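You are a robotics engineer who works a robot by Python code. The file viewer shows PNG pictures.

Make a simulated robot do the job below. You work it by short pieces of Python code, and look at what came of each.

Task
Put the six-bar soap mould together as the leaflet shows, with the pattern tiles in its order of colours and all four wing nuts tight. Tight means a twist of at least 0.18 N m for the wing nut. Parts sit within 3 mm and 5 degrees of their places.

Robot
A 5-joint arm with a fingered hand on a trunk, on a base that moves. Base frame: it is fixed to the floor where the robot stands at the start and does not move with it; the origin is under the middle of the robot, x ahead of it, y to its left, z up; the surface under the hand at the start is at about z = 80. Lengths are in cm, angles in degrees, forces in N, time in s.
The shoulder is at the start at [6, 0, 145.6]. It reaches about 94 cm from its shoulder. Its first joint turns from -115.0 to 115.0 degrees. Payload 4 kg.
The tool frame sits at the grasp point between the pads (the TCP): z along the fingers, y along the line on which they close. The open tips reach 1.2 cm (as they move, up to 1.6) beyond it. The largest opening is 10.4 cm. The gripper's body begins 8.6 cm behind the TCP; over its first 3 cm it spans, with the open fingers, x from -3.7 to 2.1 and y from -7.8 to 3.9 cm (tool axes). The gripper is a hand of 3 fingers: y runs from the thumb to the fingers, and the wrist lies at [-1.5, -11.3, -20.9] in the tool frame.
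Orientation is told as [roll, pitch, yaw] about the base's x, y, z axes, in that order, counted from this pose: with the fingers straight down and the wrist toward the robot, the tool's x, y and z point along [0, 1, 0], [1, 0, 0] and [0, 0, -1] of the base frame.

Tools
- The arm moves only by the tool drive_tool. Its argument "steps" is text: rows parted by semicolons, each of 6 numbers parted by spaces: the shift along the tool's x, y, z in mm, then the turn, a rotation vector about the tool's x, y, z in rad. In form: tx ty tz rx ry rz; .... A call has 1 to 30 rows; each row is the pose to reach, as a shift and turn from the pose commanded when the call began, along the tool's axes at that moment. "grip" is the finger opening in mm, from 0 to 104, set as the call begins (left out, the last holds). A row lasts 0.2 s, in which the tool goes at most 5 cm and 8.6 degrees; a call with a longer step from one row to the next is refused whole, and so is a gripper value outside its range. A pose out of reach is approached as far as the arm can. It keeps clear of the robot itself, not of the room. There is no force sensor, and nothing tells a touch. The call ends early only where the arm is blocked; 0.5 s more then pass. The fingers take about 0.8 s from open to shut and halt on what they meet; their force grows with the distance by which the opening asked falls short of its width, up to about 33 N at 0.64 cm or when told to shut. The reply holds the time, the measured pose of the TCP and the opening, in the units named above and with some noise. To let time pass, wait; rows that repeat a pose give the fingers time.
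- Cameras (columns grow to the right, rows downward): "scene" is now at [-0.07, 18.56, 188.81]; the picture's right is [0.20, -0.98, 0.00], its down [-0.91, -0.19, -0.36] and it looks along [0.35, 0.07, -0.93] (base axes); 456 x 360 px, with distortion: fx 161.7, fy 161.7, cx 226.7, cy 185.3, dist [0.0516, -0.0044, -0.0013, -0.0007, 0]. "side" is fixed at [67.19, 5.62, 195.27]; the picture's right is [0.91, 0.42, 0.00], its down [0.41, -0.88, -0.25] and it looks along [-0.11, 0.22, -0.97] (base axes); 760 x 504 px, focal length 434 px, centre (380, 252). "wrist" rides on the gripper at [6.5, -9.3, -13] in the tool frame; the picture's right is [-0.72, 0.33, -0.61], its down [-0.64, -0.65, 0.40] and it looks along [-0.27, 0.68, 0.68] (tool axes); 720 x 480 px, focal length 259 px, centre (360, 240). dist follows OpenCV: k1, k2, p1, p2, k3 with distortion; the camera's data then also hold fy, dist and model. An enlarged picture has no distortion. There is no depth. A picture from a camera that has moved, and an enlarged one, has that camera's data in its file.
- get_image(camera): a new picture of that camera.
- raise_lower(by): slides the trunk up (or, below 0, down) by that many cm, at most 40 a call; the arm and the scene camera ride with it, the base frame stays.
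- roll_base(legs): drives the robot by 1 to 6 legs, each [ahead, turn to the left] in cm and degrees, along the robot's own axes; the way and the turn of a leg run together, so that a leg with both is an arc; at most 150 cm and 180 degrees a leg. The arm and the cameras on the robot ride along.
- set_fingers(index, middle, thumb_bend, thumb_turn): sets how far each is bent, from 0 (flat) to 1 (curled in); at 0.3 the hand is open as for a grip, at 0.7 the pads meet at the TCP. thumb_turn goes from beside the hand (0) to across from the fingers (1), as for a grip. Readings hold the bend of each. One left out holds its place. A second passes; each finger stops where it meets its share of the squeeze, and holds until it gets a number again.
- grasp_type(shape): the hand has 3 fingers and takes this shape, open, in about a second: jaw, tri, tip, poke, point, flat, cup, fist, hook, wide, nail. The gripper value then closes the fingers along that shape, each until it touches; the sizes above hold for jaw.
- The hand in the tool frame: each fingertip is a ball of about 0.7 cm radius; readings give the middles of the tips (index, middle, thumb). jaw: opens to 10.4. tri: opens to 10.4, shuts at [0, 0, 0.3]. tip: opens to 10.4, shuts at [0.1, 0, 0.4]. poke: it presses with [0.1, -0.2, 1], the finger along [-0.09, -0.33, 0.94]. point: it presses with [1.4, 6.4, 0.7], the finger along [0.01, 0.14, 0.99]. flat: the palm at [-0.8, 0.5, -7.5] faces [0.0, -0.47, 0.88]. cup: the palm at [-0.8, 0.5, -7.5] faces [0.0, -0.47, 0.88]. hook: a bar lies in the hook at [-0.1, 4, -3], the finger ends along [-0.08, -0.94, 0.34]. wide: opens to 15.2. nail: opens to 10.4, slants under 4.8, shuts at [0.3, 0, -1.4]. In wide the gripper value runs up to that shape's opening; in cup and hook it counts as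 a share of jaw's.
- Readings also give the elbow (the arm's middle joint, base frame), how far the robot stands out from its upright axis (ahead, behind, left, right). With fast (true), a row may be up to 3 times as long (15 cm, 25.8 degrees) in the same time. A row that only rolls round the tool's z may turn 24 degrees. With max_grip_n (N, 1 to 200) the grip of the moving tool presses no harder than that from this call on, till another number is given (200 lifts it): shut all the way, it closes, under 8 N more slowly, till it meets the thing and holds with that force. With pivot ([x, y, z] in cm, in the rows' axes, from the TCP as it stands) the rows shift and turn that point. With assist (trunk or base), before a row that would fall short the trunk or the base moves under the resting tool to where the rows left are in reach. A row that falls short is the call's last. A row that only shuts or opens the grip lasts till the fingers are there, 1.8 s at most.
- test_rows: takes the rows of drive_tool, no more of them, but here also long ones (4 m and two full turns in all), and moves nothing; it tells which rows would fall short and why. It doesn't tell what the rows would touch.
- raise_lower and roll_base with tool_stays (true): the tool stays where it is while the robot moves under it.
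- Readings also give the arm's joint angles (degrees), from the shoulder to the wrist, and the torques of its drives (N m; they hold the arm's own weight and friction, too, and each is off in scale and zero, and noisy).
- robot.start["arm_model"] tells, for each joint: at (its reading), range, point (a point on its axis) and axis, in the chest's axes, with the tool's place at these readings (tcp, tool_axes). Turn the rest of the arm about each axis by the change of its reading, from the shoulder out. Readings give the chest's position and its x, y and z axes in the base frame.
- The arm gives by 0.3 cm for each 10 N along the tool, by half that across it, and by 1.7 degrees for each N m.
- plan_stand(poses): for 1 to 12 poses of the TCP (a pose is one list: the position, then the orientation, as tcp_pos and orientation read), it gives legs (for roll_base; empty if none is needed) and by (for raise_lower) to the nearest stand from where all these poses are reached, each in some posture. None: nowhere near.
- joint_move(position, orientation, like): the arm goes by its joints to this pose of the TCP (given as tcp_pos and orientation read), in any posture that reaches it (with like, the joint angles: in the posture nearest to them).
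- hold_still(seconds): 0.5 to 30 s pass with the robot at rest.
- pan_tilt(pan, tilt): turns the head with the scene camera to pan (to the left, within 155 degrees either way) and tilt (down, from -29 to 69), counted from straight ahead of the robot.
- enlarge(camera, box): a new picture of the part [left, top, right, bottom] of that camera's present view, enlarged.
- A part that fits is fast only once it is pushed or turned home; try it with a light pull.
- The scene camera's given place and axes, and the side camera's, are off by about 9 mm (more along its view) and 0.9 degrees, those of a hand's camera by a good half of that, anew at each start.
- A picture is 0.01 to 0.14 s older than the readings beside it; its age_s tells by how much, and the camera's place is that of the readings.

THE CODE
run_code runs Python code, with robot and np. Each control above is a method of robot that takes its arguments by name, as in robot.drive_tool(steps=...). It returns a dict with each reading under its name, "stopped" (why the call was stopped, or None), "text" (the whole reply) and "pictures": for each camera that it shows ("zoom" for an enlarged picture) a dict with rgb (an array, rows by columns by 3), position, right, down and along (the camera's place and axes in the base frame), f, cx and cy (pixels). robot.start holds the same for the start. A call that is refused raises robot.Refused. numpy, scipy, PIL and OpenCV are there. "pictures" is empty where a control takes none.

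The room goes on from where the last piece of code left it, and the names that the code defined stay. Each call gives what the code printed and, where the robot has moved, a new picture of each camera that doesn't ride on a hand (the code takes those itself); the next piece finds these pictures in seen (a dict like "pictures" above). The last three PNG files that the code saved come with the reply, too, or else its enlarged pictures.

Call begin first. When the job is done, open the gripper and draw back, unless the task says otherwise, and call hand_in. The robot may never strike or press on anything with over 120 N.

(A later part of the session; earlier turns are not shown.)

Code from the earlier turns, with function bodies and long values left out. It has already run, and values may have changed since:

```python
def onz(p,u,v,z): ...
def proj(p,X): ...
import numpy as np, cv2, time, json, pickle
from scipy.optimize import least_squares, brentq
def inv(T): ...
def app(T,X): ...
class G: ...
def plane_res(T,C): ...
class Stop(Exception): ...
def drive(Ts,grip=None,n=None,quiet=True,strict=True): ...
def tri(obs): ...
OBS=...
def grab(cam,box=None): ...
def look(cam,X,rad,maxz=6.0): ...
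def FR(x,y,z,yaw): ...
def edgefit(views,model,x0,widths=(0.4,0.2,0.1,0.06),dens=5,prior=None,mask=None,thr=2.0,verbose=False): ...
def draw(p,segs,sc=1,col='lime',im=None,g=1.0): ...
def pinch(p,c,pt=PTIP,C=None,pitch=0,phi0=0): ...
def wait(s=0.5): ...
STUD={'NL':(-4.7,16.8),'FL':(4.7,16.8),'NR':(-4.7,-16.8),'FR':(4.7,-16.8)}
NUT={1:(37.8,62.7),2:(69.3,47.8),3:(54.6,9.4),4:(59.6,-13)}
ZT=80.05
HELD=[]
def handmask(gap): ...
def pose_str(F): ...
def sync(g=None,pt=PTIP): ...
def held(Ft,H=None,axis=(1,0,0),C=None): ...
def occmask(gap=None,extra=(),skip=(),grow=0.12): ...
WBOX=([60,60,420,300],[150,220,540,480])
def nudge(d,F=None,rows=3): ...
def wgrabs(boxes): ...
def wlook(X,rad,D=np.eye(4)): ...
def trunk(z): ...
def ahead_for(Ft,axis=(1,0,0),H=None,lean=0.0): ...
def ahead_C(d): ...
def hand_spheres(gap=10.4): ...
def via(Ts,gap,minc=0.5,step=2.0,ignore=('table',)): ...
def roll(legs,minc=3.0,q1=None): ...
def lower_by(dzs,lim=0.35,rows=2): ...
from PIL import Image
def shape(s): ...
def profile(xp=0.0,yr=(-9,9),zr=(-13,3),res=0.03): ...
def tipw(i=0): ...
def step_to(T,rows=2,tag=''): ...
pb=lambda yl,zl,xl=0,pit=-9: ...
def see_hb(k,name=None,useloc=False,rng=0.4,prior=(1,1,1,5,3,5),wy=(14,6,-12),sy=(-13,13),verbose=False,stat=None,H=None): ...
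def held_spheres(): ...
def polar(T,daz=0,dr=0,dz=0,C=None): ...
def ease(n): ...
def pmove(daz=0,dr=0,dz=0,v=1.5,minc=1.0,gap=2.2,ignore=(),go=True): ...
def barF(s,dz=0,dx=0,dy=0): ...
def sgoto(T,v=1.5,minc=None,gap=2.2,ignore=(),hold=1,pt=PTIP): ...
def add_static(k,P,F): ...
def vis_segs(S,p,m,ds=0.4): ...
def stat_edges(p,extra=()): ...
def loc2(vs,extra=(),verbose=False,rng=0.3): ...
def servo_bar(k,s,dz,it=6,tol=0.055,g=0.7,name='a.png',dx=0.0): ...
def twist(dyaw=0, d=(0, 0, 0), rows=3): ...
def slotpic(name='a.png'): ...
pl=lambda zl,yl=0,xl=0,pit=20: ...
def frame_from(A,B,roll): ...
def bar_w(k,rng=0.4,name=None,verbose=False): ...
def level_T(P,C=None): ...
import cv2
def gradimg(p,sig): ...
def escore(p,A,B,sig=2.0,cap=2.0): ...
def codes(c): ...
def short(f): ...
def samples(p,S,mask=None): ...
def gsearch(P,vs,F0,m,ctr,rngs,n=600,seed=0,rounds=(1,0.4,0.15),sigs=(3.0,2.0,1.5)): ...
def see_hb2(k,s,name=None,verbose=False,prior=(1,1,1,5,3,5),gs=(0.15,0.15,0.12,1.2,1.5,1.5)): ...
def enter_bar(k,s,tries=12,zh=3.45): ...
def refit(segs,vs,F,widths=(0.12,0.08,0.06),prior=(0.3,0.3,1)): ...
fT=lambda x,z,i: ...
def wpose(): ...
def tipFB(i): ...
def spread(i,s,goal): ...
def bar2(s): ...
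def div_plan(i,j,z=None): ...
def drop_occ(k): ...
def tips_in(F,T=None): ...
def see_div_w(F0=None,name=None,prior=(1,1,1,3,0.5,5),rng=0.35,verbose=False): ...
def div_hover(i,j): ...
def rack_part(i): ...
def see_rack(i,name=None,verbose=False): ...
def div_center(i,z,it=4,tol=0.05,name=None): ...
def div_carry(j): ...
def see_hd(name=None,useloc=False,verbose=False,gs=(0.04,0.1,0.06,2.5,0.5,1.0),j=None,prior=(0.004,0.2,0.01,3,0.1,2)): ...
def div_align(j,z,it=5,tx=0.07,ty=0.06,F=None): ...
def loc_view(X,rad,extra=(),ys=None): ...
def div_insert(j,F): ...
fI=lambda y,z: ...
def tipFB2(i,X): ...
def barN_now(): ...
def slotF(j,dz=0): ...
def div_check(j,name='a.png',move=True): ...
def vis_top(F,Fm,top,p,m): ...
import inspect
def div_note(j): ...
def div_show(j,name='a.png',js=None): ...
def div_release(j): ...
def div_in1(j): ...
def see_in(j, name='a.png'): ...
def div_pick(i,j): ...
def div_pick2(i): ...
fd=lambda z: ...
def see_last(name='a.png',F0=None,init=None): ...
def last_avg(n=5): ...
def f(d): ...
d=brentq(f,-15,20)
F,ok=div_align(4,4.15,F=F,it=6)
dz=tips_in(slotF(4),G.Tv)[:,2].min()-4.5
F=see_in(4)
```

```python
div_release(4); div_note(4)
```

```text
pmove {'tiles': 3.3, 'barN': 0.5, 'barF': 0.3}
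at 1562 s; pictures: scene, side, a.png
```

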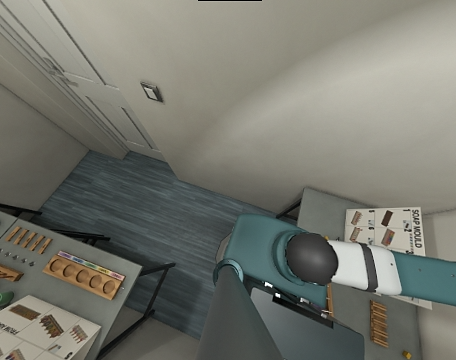

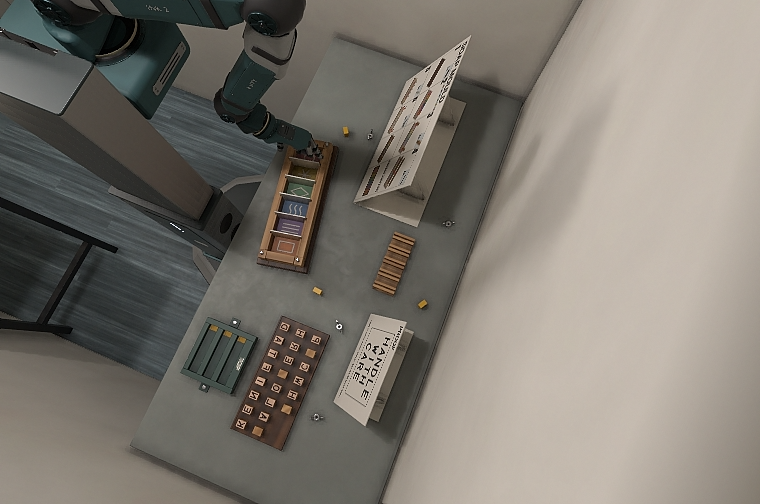

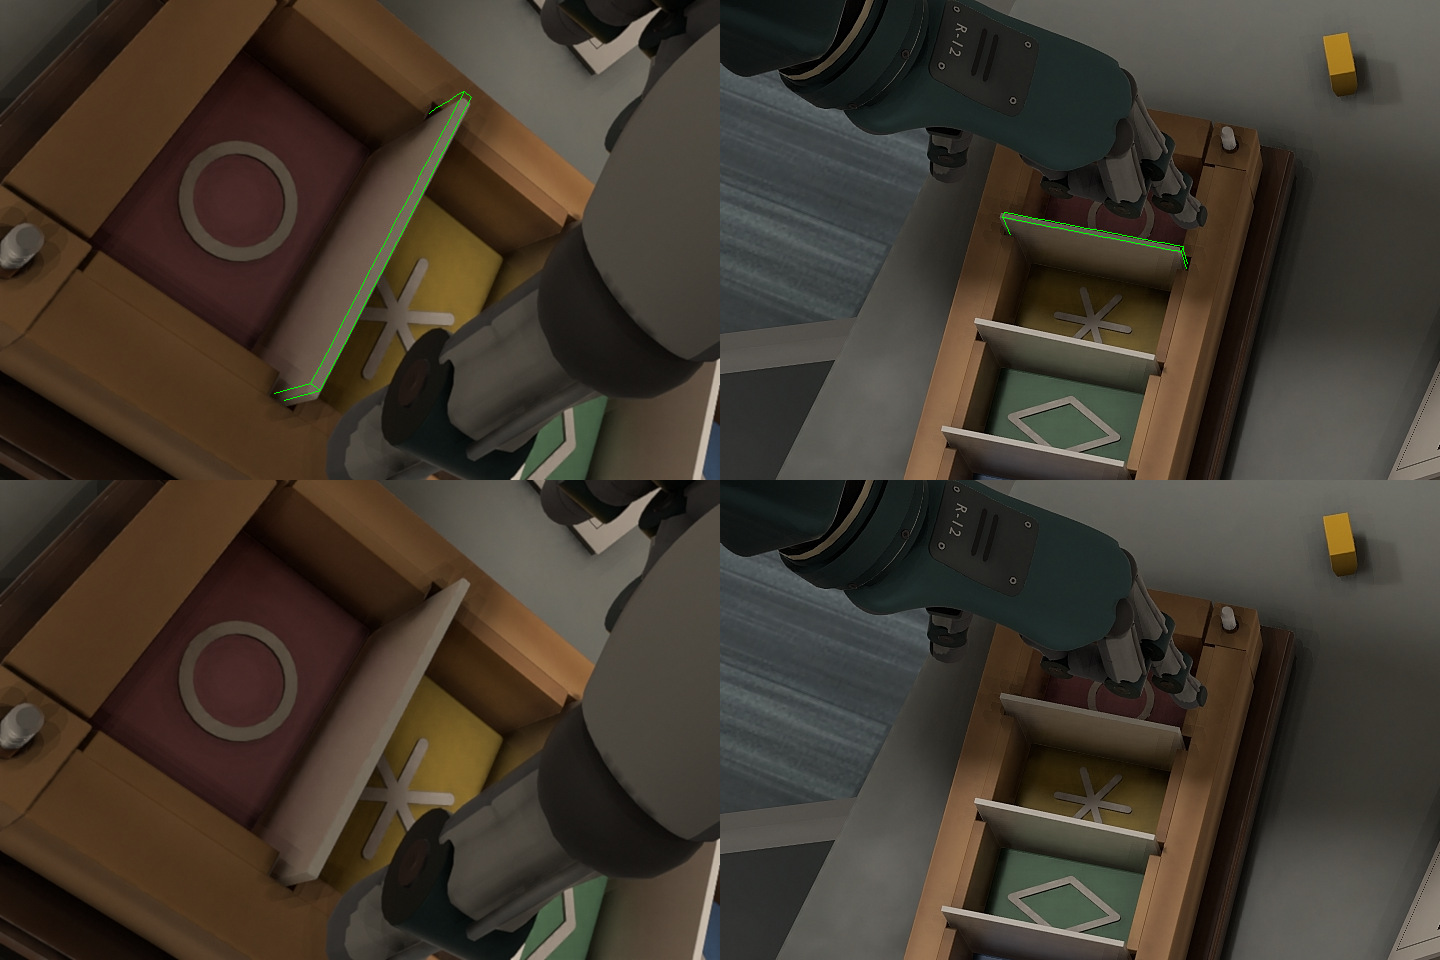

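```python
print(NUT, STUD)
pmove(dz=3,minc=1,gap=9.6)
v0=wgrabs(WBOX[:1])
w=wlook(np.array([37.8,62.7,80.8]),2.6)
ims=[np.array(draw(w,[]))[:480,:720]]
for X in ([37.8,62.7],[69.3,47.8],[54.42,9.35],[59.6,-13]):
    s=look('side',np.array(X+[80.8]),3); a=np.array(draw(s,[])); c=proj(s,np.array([X+[80.8]]))[0].astype(int)
    ims.append(np.array(Image.fromarray(a[max(c[1]-60,0):c[1]+60,max(c[0]-90,0):c[0]+90]).resize((360,240),Image.BICUBIC)))
Image.fromarray(np.hstack([ims[0],np.vstack([np.hstack(ims[1:3]),np.hstack(ims[3:5])])])).save('a.png')
w=wlook(np.array([45,55,88.]),14); Image.fromarray(w['rgb']).save('b.png')
```

```text
{1: (37.8, 62.7), 2: (69.3, 47.8), 3: (54.42, 9.35), 4: (59.6, -13)} {'NL': (np.float64(-4.725254648077375), np.float64(16.737306332027384)), 'FL': (np.float64(4.769527485337081), np.float64(16.73740727004146)), 'NR': (np.float64(-4.7293808200052485), np.float64(-16.740493212392302)), 'FR': (np.float64(4.753296867000187), np.float64(-16.735019160379863))}
pmove {'din4': 3.6}
at 1564 s; pictures: scene, side, a.png, b.png
```

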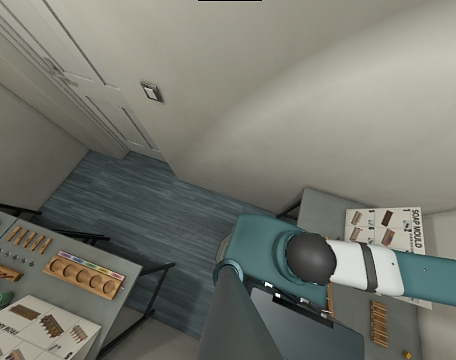

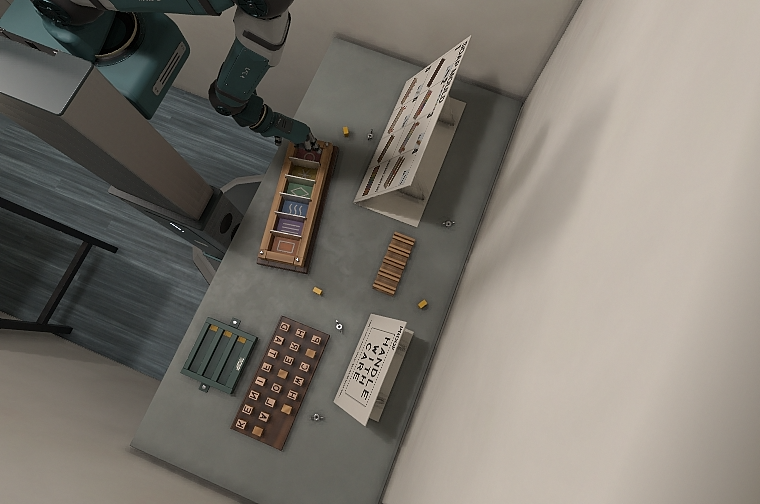

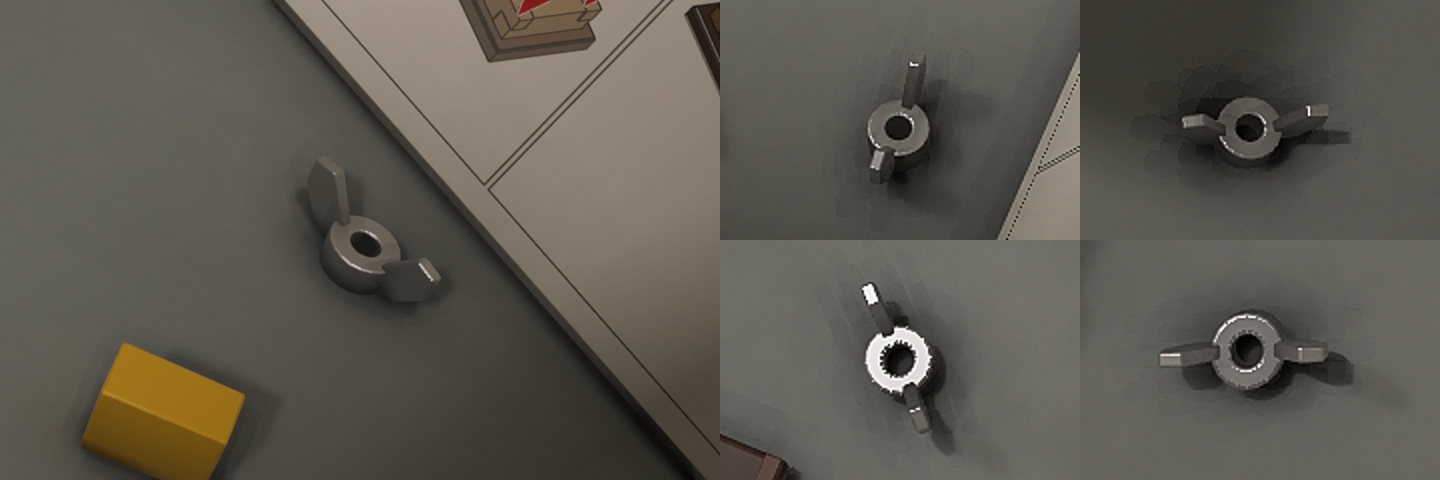

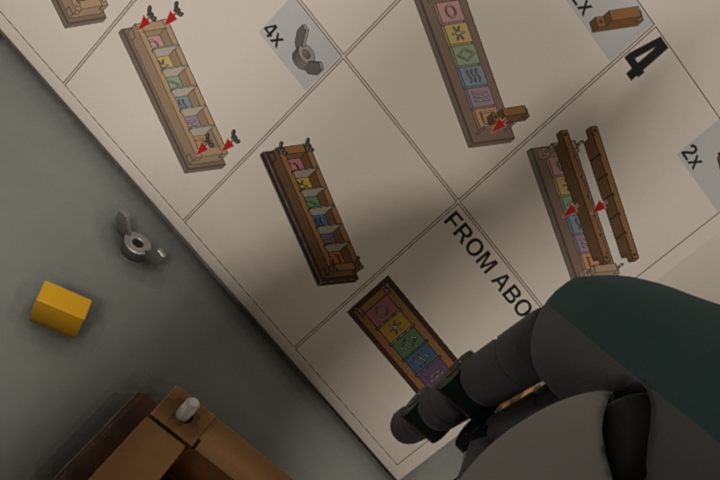

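```python
def onleaf(p,uv):
    a,b,c=[np.array(x,float) for x in OBS['leaf']]; n=np.cross(b-a,c-a); d=p['along']+p['right']*(uv[0]-p['cx'])/p['f']+p['down']*(uv[1]-p['cy'])/p['f']
    return p['position']+d*((a-p['position'])@n)/(d@n)
wL=w
def leafview(X,rad,n=480):
    a,b,c=[np.array(x,float) for x in OBS['leaf']]; e1=(a-b)/np.linalg.norm(a-b); e2=c-a; e2-=e1*(e2@e1); e2/=np.linalg.norm(e2)
    p=wlook(X,rad*1.1); g=np.linspace(-rad,rad,n); U,V=np.meshgrid(g,-g); P=X+U[...,None]*e1+V[...,None]*e2
    uv=proj(p,P.reshape(-1,3)).reshape(n,n,2).astype(np.float32); return cv2.remap(p['rgb'],uv[...,0],uv[...,1],cv2.INTER_CUBIC)
ims=[leafview(onleaf(wL,(305,50)),2.0),leafview(onleaf(wL,(312,212)),5.2),leafview(onleaf(wL,(180,90)),5.6)]
Image.fromarray(np.hstack(ims)).save('a.png')
```

```text
at 1564 s; pictures: a.png
```

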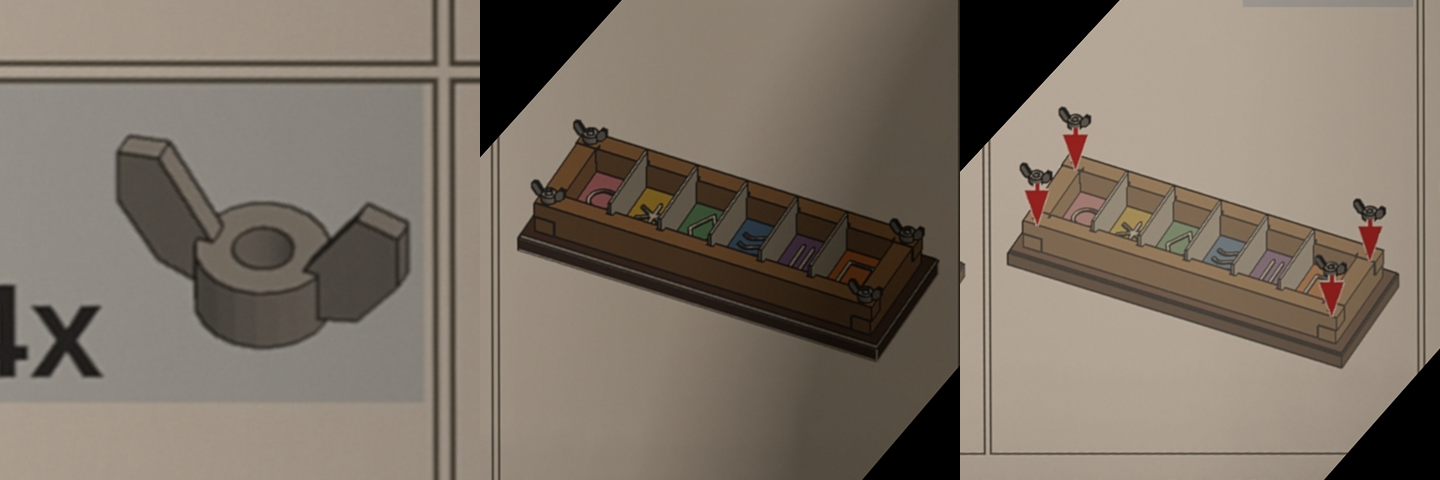

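```python
roll([[-18,0]]); trunk(140)
def azim(p,C=None):
    s=app(G.C if C is None else C,[6,0,0]); return np.degrees(np.arctan2(p[1]-s[1],p[0]-s[0]))
N3=np.array([54.42,9.35,ZT]); az=azim(N3); print(az)
drive([G.Tc],grip=46,n=20)
via([pinch(N3+[0,0,14],az),pinch(N3+[0,0,5],az)],gap=4.6,step=2.5); wait(0.5)
NV=[]
def nview(X,rad=2.3):
    wgrabs(WBOX[:1]); return wlook(X,rad)
NV.append(nview(N3+[0,0,0.9]))
for dc,off in ((-30,[0,0,5]),(22,[0,0,6]),(0,[-7,0,4])):
    p=N3+off; sgoto(pinch(p,azim(p)+dc),v=3,minc=1,gap=4.6,hold=2); wait(0.5); NV.append(nview(N3+[0,0,0.9]))
NV.append(look('side',N3+[0,0,0.9],3))
Image.fromarray(np.vstack([np.hstack([p['rgb'][:480,:720] for p in NV[k:k+2]]) for k in (0,2)])).save('a.png')
```

```text
legs [[-18, 0]] margins {'right': 16.8, 'left': 23.3, 'table': 3.3, 't2': 25.5, 'leg': 16.3} q1 79 arm {'barN': 7.8, 'barF': 7.6, 'din0': 6.9, 'din1': 6.3, 'din2': 6.3, 'din3': 6.2, 'din4': 6.3}
base [ 0.03 11.62 93.2 ]
-8.748151612253068
via {'nut3': 2.9}
sgoto {'nut3': 2.8}
sgoto {'nut3': 2.8}
sgoto {'nut3': 2.3}
at 1585 s; pictures: scene, side, a.png
```

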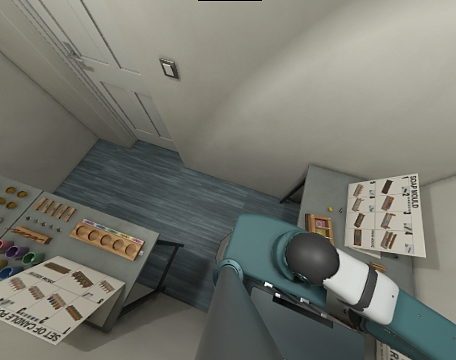

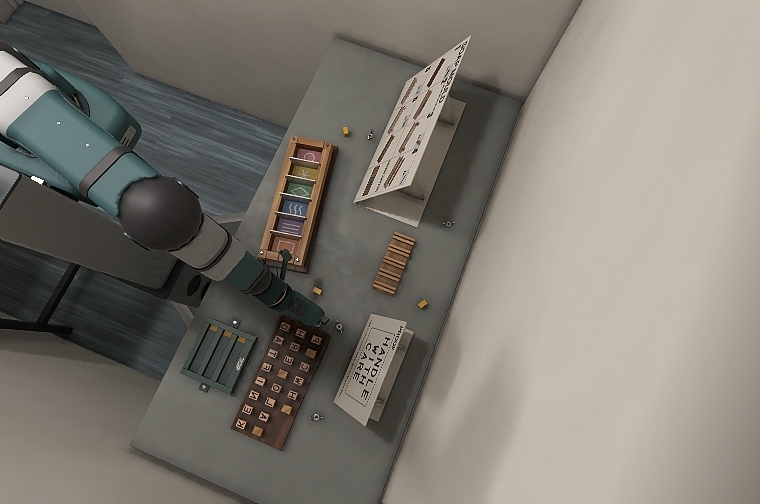

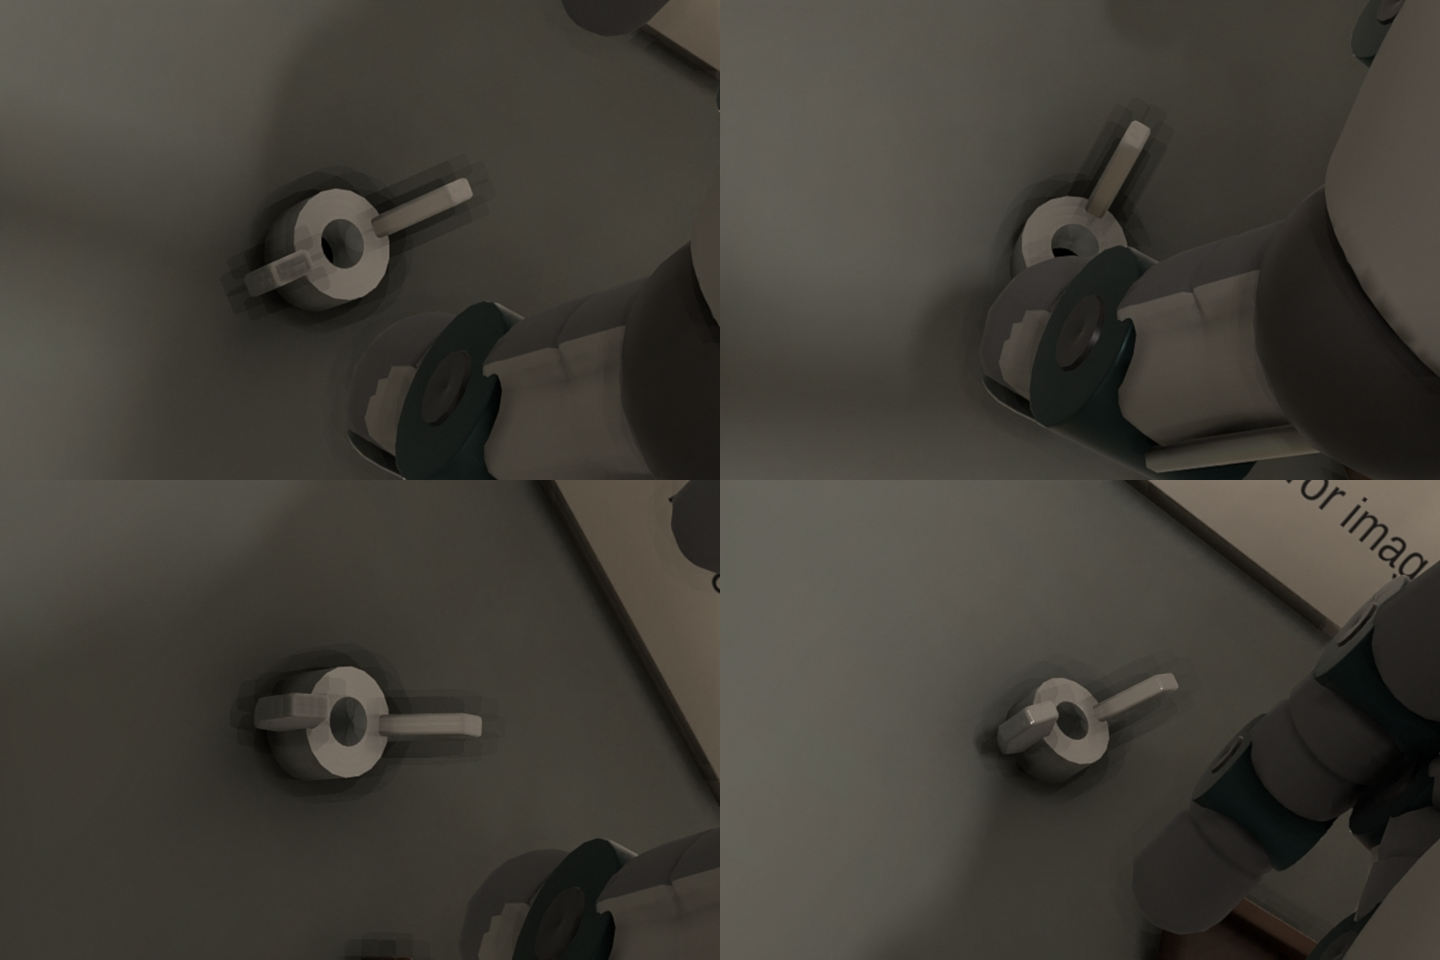

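```python
NUTP=dict(R=0.765,hh=0.84,rh=0.35,t=0.15,ro=1.745,zo1=1.82,zo0=1.09,ri=1.28,zi=1.88,rl=1.25,zl=0.36,r0=0.58,zs=0.23)
def nut_geo(P=None):
    P=P or NUTP; t=P['t']
    poly=np.array([[P['r0'],P['hh']],[P['ri'],P['zi']],[P['ro'],P['zo1']],[P['ro'],P['zo0']],[P['rl'],P['zl']],[P['R']-0.02,P['zs']]])
    return poly,t
def nut_inside(X,P=None,eps=0.015):
    P=P or NUTP; poly,t=nut_geo(P); r=np.hypot(X[...,0],X[...,1]); z=X[...,2]
    ins=(r<P['R']-eps)&(r>P['rh']+eps)&(z>eps)&(z<P['hh']-eps)
    w=np.abs(X[...,1])<t-eps; u=np.abs(X[...,0])
    for k in range(len(poly)):
        a,b=poly[k],poly[(k+1)%len(poly)]; d=(b-a)/np.linalg.norm(b-a); w=w&(((u-a[0])*d[1]-(z-a[1])*d[0])>eps)
    return ins|w
def nut_segs(cam,P=None):
    # all edges in the nut's own frame; cam is the camera's place in that frame
    P=P or NUTP; poly,t=nut_geo(P); S=[]; a=np.linspace(0,2*np.pi,25)
    for r,z in ((P['R'],P['hh']),(P['rh'],P['hh']),(P['R'],0)):
        Q=np.c_[r*np.cos(a),r*np.sin(a),np.full(25,z)]; S+=[(Q[k],Q[k+1]) for k in range(24)]
    d=cam[:2]/np.linalg.norm(cam[:2]); n=np.array([-d[1],d[0]])
    def sub(A,B,n_):
        A,B=np.array(A,float),np.array(B,float); return [(A+(B-A)*k/n_,A+(B-A)*(k+1)/n_) for k in range(n_)]
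    for s in (-1,1): S+=sub([*(s*n*P['R']),0],[*(s*n*P['R']),P['hh']],3)
    for s in (-1,1):
        for y in (-t,t):
            for k in range(5): S+=sub([s*poly[k,0],y,poly[k,1]],[s*poly[k+1,0],y,poly[k+1,1]],(5,2,3,4,2)[k])
        for k in (1,2,3): S+=sub([s*poly[k,0],-t,poly[k,1]],[s*poly[k,0],t,poly[k,1]],1)
    return np.array(S)
def nut_mask(F,p,m=None,P=None):
    cam=app(inv(F),p['position']); S=nut_segs(cam,P); M=S.mean(1); d=cam-M; d/=np.linalg.norm(d,axis=1)[:,None]
    ok=~nut_inside(M[:,None]+d[:,None]*np.linspace(0.03,3.5,90)[None,:,None],P).any(1)
    if m is not None: W=app(F,M); ok&=m(p,W,proj(p,W))
    return ok
class NutPart:
    def vis(self,F,p,m=None):
        S=nut_segs(app(inv(F),p['position']))[nut_mask(F,p,m)]; return [(app(F,a),app(F,b)) for a,b in S]
NP_=NutPart()
def nut_show(Fs,vs,name='a.png',m=None,raw=False,gm=0.7):
    if not isinstance(Fs,list): Fs=[Fs]*len(vs)
    ims=[np.array(draw(p,NP_.vis(F,p,m),g=gm))[:480,:720] for F,p in zip(Fs,vs)]
    if raw: ims+=[np.array(draw(p,[],g=gm))[:480,:720] for p in vs]
    if len(ims)%2: ims.append(ims[0]*0)
    Image.fromarray(np.vstack([np.hstack(ims[k:k+2]) for k in range(0,len(ims),2)])).save(name)
X,e=tri([(NV[0],342,243),(NV[2],348,241),(NV[3],351,240)]); print(X,e)
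F0=FR(X[0],X[1],ZT,-40); Fs=[]
for p in NV[:4]:
    F=gsearch(NP_,[p],F0,None,(0,0,0),(0.25,0.25,0.0,0,0,6),n=300); Fs.append(F); print(pose_str(F),G.score)
nut_show(Fs,NV[:4])
```

```text
[54.6   9.21 80.34] [0.02, 0.1, 0.09]
pos [54.34  9.42 80.05] rpy [  0.   0. -43.] 1.7920968105667172
pos [54.42  9.25 80.05] rpy [  0.    0.  -42.6] 1.3141517827555826
pos [54.28  9.39 80.05] rpy [  0.    0.  -41.7] 1.8684104067861627
pos [54.3   9.24 80.05] rpy [  0.    0.  -33.1] 1.4246705674359845
at 1585 s; pictures: a.png
```

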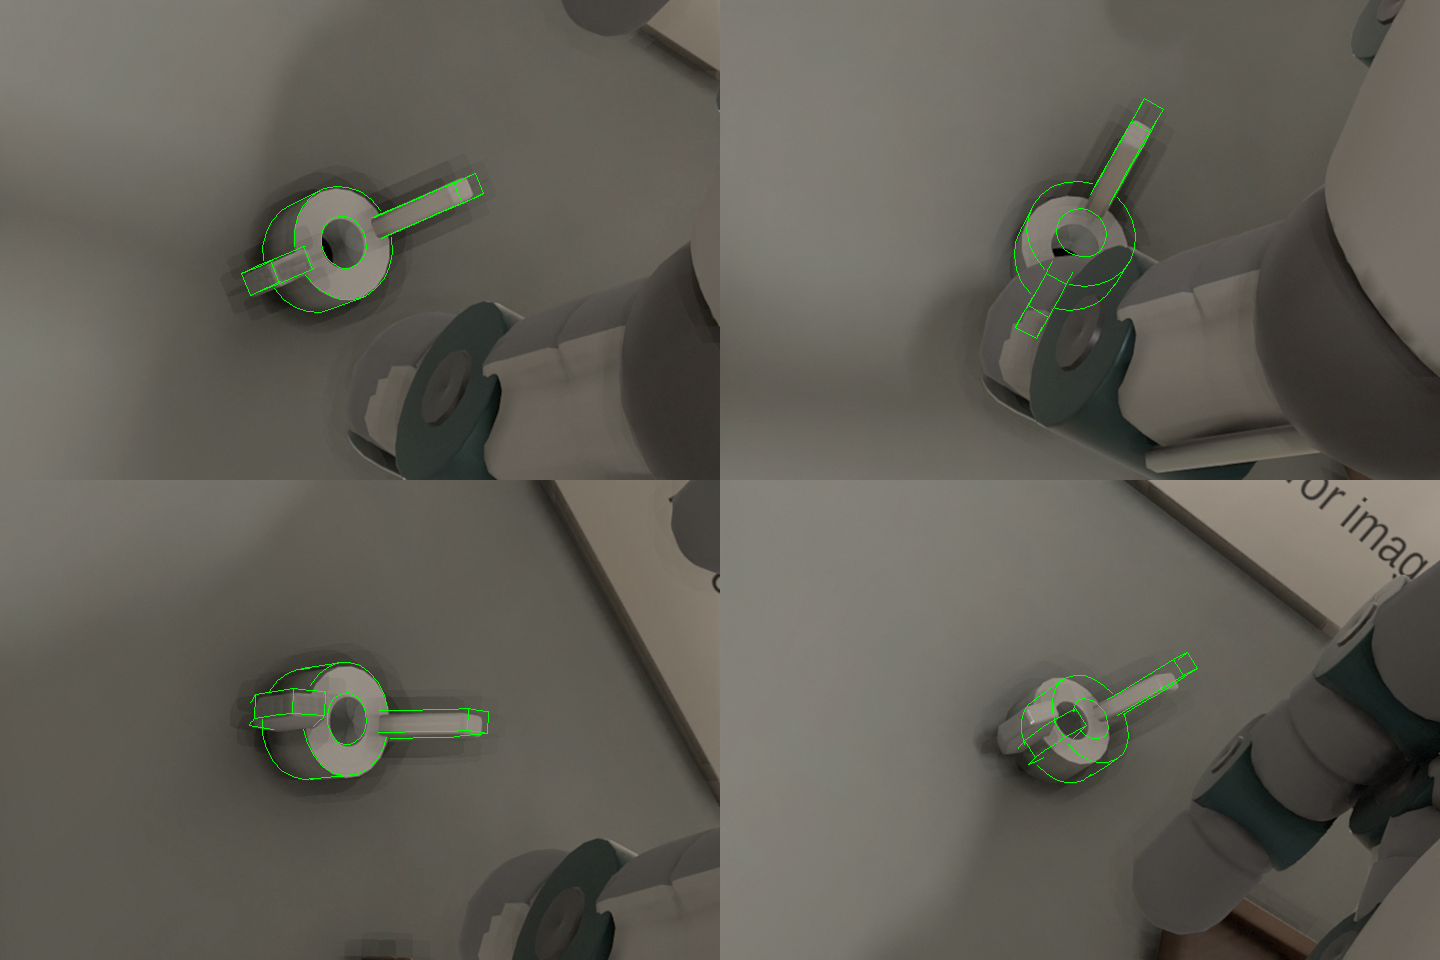

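```python
NV=NV[:4]
for dc,off in ((10,[7,3,5]),(20,[5,9,4])):
    p=N3+off
    try:
        sgoto(pinch(p,azim(p)+dc),v=3,minc=1,gap=4.6,hold=2); wait(0.5); NV.append(nview(N3+[0,0,0.9]))
    except Stop as e: print(e)
Image.fromarray(np.hstack([np.array(draw(p,[],g=0.7))[:480,:720] for p in NV[4:]])).save('a.png')
```

```text
sgoto {'proof': -0.9, 'nut3': 1.8, 'hub3': 2.6}
sgoto too tight
sgoto {'proof': 1.4, 'rack': 2.7, 'nut3': 1.7, 'hub3': 2.7}
at 1588 s; pictures: scene, side, a.png
```

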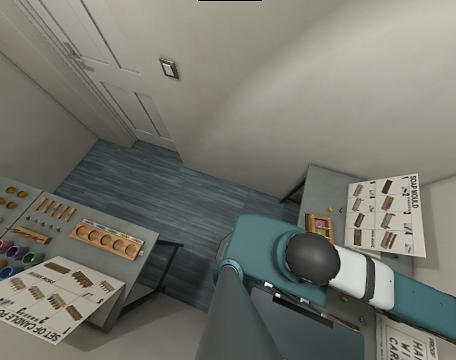

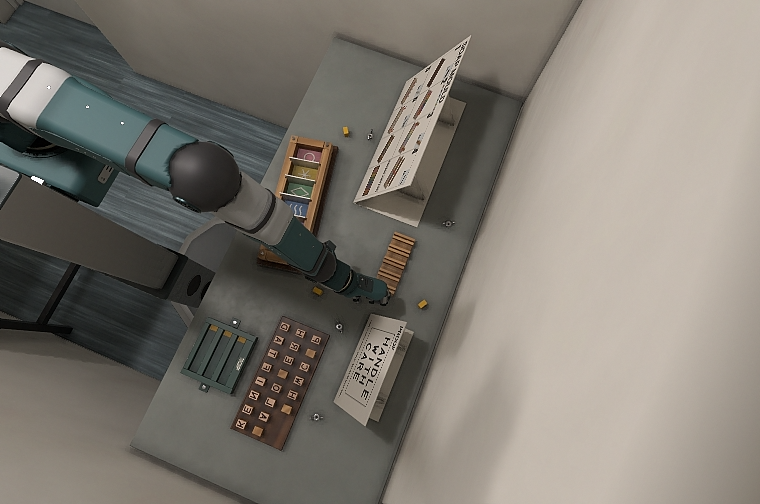

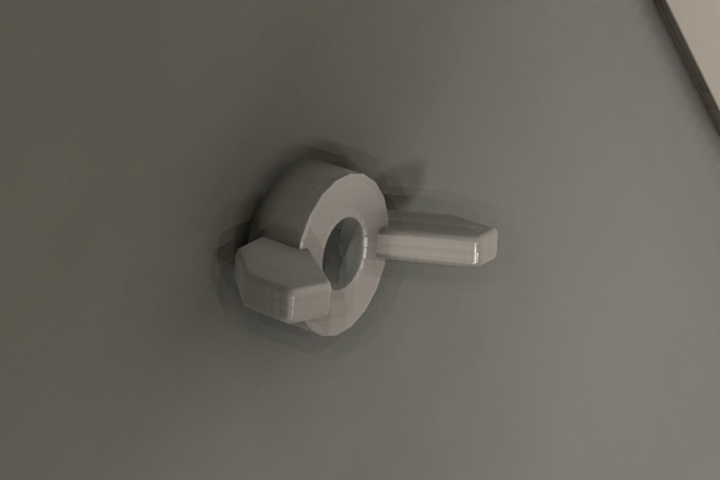

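```python
for k in NUTP: NUTP[k]*=0.96
NUTP['t']=0.13
init=[(342,243),(355,245),(348,241),(351,240),(346,252)]
Fs=[]
for p,uv in zip(NV,init):
    X=onz(p,uv[0],uv[1],ZT+NUTP['hh']); Fs.append(FR(X[0],X[1],ZT,-42.5)); print(np.round(X,2))
keys=['R','hh','rh','t','ro','zo1','zo0','ri','zi','rl','zl','r0']
def mk_m(k):
    if k==1: return lambda p,W,uv: uv[:,1]<238+0*uv[:,0]
    return None
for it in range(2):
    MS=[nut_mask(F,p,mk_m(k)) for k,(F,p) in enumerate(zip(Fs,NV))]; idx={id(p):k for k,p in enumerate(NV)}
    def model(x,p):
        k=idx[id(p)]; P=dict(NUTP); P.update({kk:NUTP[kk]+x[j] for j,kk in enumerate(keys)}); o=len(keys)+3*k
        F=Fs[k]@FR(x[o],x[o+1],0,x[o+2]); S=nut_segs(app(inv(Fs[k]),p['position']),P)[MS[k]]; return [(app(F,a),app(F,b)) for a,b in S]
    x=edgefit(NV,model,np.zeros(len(keys)+15),widths=(0.08,0.05,0.035),dens=14,prior=[0.2]*len(keys)+[0.3,0.3,3]*5,verbose=True,thr=1.0)
    for j,kk in enumerate(keys): NUTP[kk]+=x[j]
    Fs=[F@FR(x[12+3*k],x[13+3*k],0,x[14+3*k]) for k,F in enumerate(Fs)]
    print({k:round(v,3) for k,v in NUTP.items()}); print([pose_str(F) for F in Fs])
nut_show([Fs[k] for k in (0,2,3,4)],[NV[k] for k in (0,2,3,4)])
```

```text
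[54.33  9.44 80.86]
[54.29  9.39 80.86]
[54.29  9.35 80.86]
[54.06  9.56 80.86]
[54.35  9.39 80.86]
n 1112 med 0.0048 inl 1.0
{'R': np.float64(0.749), 'hh': np.float64(0.794), 'rh': np.float64(0.331), 't': np.float64(0.149), 'ro': np.float64(1.685), 'zo1': np.float64(1.658), 'zo0': np.float64(0.988), 'ri': np.float64(1.217), 'zi': np.float64(1.771), 'rl': np.float64(1.196), 'zl': np.float64(0.349), 'r0': np.float64(0.601), 'zs': 0.221}
['pos [54.34  9.42 80.05] rpy [  0.    0.  -42.1]', 'pos [54.27  9.39 80.05] rpy [  0.    0.  -42.2]', 'pos [54.31  9.34 80.05] rpy [  0.    0.  -42.1]', 'pos [54.08  9.54 80.05] rpy [  0.    0.  -41.8]', 'pos [54.32  9.4  80.05] rpy [  0.    0.  -42.5]']
n 1103 med 0.0049 inl 1.0
{'R': np.float64(0.749), 'hh': np.float64(0.793), 'rh': np.float64(0.331), 't': np.float64(0.148), 'ro': np.float64(1.683), 'zo1': np.float64(1.659), 'zo0': np.float64(0.985), 'ri': np.float64(1.219), 'zi': np.float64(1.766), 'rl': np.float64(1.189), 'zl': np.float64(0.341), 'r0': np.float64(0.601), 'zs': 0.221}
['pos [54.34  9.42 80.05] rpy [  0.    0.  -42.1]', 'pos [54.27  9.39 80.05] rpy [  0.    0.  -42.1]', 'pos [54.31  9.34 80.05] rpy [  0.    0.  -42.1]', 'pos [54.08  9.53 80.05] rpy [  0.    0.  -41.8]', 'pos [54.32  9.39 80.05] rpy [  0.    0.  -42.4]']
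at 1588 s; pictures: a.png
```

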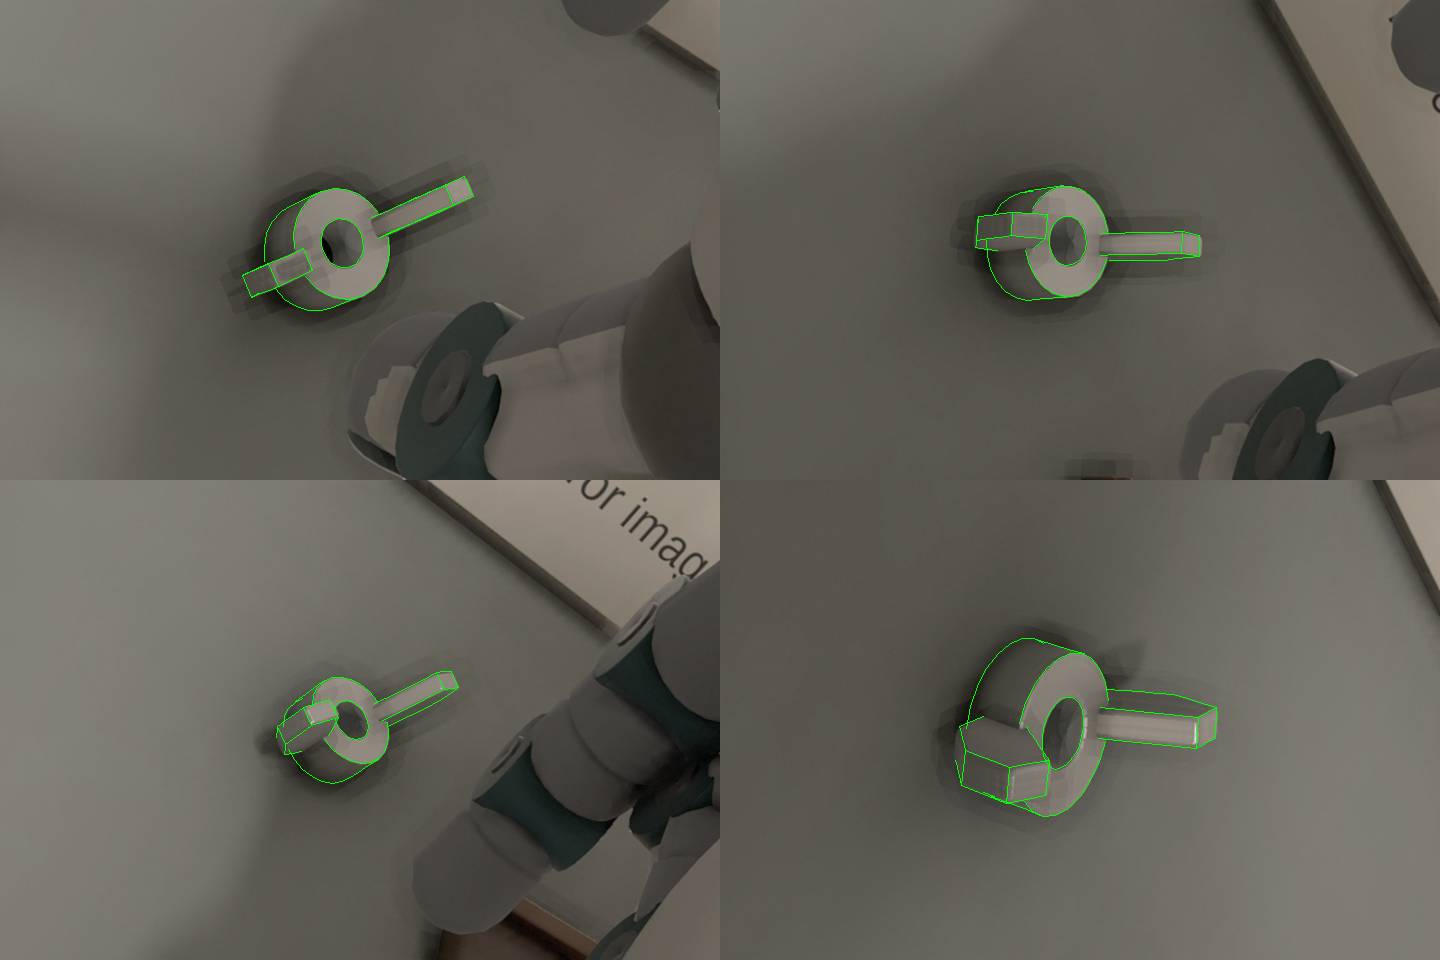

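```python
NUTP.update(R=0.75,hh=0.8,rh=0.33,t=0.15,ro=1.69,zo1=1.67,zo0=0.99,ri=1.22,zi=1.78,rl=1.2,zl=0.35,r0=0.6,zs=0.22); NUTP={k:float(v) for k,v in NUTP.items()}
NF={3:FR(54.32,9.39,ZT,-42.1)}
p=N3+[-2,1,9]; via([pinch(N3+[-1,9,8],azim(N3+[-1,9,8])+10),pinch(p,azim(p))],gap=4.6,minc=1,step=2.5)
shape('poke'); print(G.r['text'])
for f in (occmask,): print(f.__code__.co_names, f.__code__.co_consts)
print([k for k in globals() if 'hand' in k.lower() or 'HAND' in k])
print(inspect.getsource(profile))
```

```text
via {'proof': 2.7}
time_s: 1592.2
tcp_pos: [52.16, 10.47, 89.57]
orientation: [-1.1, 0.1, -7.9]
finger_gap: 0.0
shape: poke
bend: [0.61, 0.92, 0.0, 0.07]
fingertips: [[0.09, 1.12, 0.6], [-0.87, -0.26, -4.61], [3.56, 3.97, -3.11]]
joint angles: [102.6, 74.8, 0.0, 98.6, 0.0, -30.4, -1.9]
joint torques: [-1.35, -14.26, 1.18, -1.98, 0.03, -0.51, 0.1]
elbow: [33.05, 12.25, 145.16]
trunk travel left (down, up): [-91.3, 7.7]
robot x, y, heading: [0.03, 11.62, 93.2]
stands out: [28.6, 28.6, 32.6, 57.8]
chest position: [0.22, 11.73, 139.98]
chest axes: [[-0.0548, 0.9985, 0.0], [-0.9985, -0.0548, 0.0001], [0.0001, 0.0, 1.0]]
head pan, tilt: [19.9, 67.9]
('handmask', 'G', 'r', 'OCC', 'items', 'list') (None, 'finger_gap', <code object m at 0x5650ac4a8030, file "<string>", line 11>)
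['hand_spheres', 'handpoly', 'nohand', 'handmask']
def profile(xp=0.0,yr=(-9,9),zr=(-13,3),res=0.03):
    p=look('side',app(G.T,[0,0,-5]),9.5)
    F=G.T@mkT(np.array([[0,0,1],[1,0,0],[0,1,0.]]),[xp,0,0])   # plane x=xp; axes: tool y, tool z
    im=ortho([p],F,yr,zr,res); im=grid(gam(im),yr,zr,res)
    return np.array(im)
at 1592 s; pictures: scene, side
```

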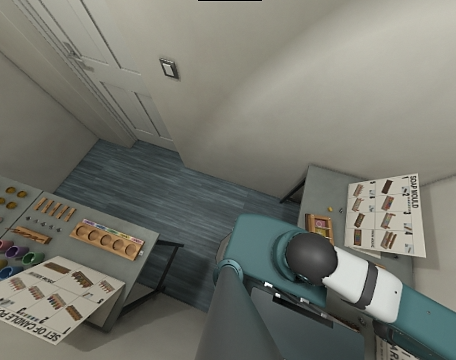

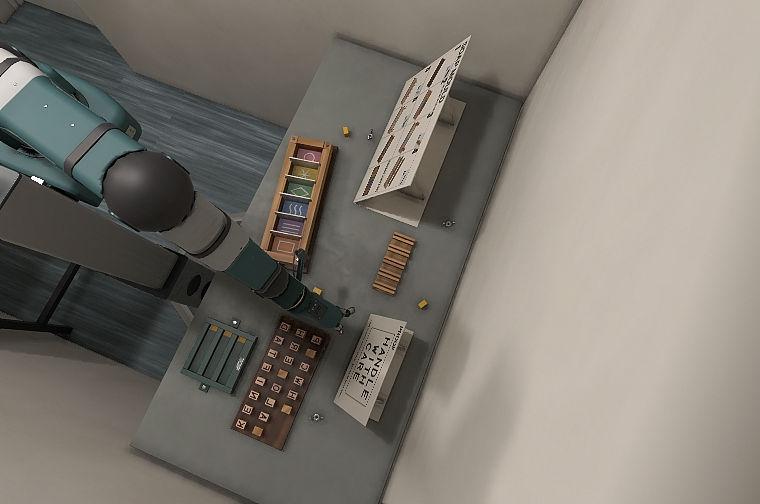

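```python
wait(2.0); print(G.r['bend'],G.r['fingertips'])
v=grab('wrist'); s=look('side',app(G.T,[0,0,-3]),8)
Image.fromarray(np.hstack([np.array(draw(v,[],g=0.7))[:480,:720],np.array(draw(s,[],g=0.7))[:480,:720]])).save('a.png')
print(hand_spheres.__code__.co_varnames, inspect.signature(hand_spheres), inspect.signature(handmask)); print(np.round(np.array([list(a)+[b] for a,b in hand_spheres(2.0)]),1) if isinstance(hand_spheres(2.0),list) else hand_spheres(2.0))
```

```text
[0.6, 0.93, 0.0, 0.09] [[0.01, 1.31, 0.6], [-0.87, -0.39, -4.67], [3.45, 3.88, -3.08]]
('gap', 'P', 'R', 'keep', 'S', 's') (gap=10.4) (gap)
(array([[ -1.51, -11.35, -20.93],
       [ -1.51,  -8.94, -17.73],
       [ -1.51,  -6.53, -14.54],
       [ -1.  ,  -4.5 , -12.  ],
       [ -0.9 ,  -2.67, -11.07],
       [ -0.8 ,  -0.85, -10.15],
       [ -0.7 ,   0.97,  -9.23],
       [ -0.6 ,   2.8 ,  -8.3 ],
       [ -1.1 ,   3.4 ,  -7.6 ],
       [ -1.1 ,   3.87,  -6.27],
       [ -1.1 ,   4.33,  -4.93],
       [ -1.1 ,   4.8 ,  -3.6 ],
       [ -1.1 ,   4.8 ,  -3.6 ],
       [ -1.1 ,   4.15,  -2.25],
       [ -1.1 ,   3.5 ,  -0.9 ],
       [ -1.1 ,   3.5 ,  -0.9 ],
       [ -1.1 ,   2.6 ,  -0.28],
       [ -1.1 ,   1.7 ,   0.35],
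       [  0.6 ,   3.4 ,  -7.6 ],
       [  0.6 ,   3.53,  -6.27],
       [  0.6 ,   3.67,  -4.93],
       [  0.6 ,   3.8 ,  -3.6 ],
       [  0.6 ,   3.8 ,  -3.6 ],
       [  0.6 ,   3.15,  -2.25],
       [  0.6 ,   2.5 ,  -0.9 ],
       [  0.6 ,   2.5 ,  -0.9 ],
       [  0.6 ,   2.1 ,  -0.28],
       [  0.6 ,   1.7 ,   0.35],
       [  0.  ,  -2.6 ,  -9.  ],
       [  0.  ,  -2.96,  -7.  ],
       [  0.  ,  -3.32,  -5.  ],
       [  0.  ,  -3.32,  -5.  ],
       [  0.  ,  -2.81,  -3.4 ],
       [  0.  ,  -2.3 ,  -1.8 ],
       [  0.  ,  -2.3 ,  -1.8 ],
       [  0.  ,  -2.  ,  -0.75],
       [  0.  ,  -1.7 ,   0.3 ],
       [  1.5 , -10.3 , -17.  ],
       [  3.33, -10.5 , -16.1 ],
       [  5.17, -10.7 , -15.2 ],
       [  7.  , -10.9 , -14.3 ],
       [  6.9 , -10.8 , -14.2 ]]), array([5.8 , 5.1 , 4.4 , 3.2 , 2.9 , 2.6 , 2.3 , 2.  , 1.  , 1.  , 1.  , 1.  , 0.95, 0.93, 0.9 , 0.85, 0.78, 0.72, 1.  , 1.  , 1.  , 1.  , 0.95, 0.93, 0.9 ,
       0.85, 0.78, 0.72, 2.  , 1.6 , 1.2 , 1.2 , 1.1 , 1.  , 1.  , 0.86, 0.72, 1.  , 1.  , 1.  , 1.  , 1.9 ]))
at 1594 s; pictures: scene, side, a.png
```

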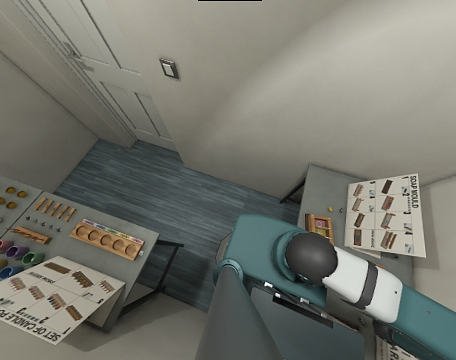

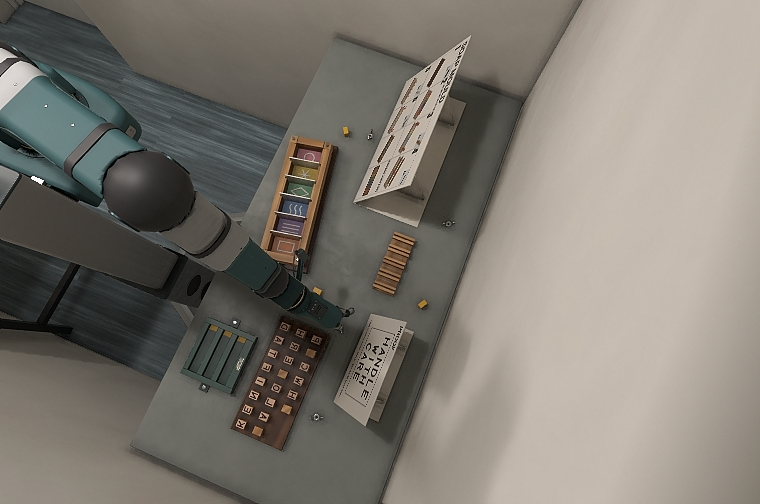

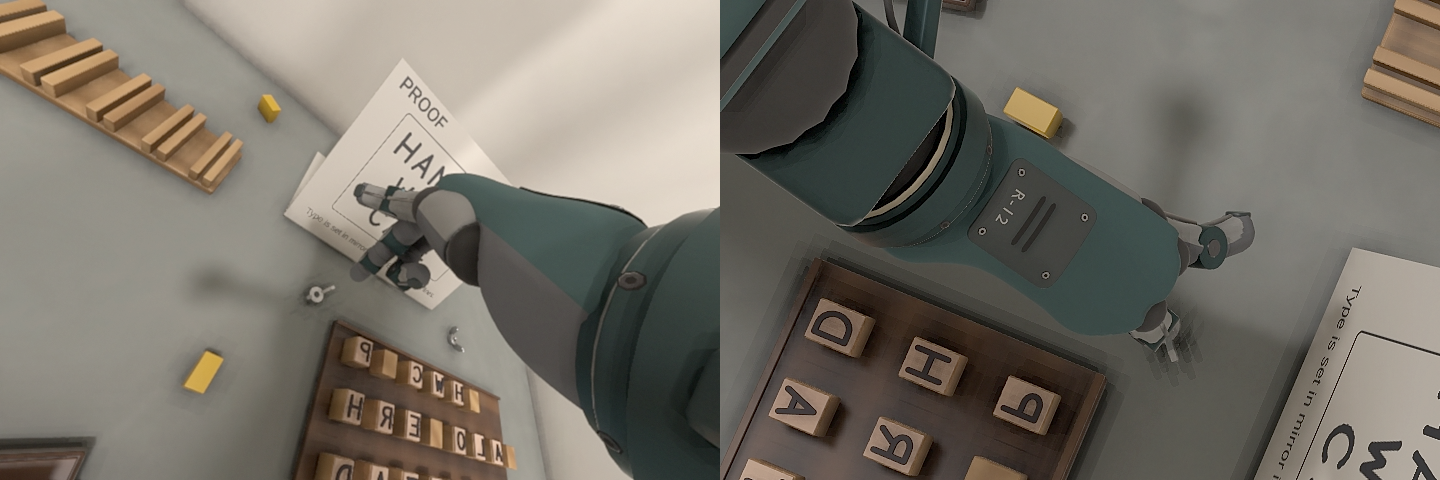

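```python
drive([G.Tc],n=200); shape('poke'); wait(1.0); print(G.r['bend'],G.r['fingertips'])
R=[]
for k in range(4): wait(0.5); R.append(G.r['fingertips'][0])
print(R)
wgrabs(WBOX[:1]); w=wlook(app(G.Tp,[0,0,-0.5]),4); tp=app(G.Tp,np.array(R[-1]))
def ballsegs(p,c,r=0.7,n=24):
    d=c-p['position']; d/=np.linalg.norm(d); a=np.cross(d,[0,0,1.]); a/=np.linalg.norm(a); b=np.cross(d,a); t=np.linspace(0,2*np.pi,n+1); Q=c+r*(np.cos(t)[:,None]*a+np.sin(t)[:,None]*b); return [(Q[k],Q[k+1]) for k in range(n)]
draw(w,ballsegs(w,tp),g=0.7).save('a.png')
```

```text
[0.6, 0.93, 0.0, 0.08] [[0.0, 1.15, 0.65], [-0.87, -0.39, -4.67], [3.63, 3.99, -2.97]]
[[0.0, 1.15, 0.65], [0.0, 1.15, 0.65], [0.0, 1.15, 0.65], [0.0, 1.15, 0.65]]
at 1599 s; pictures: scene, side, a.png
```

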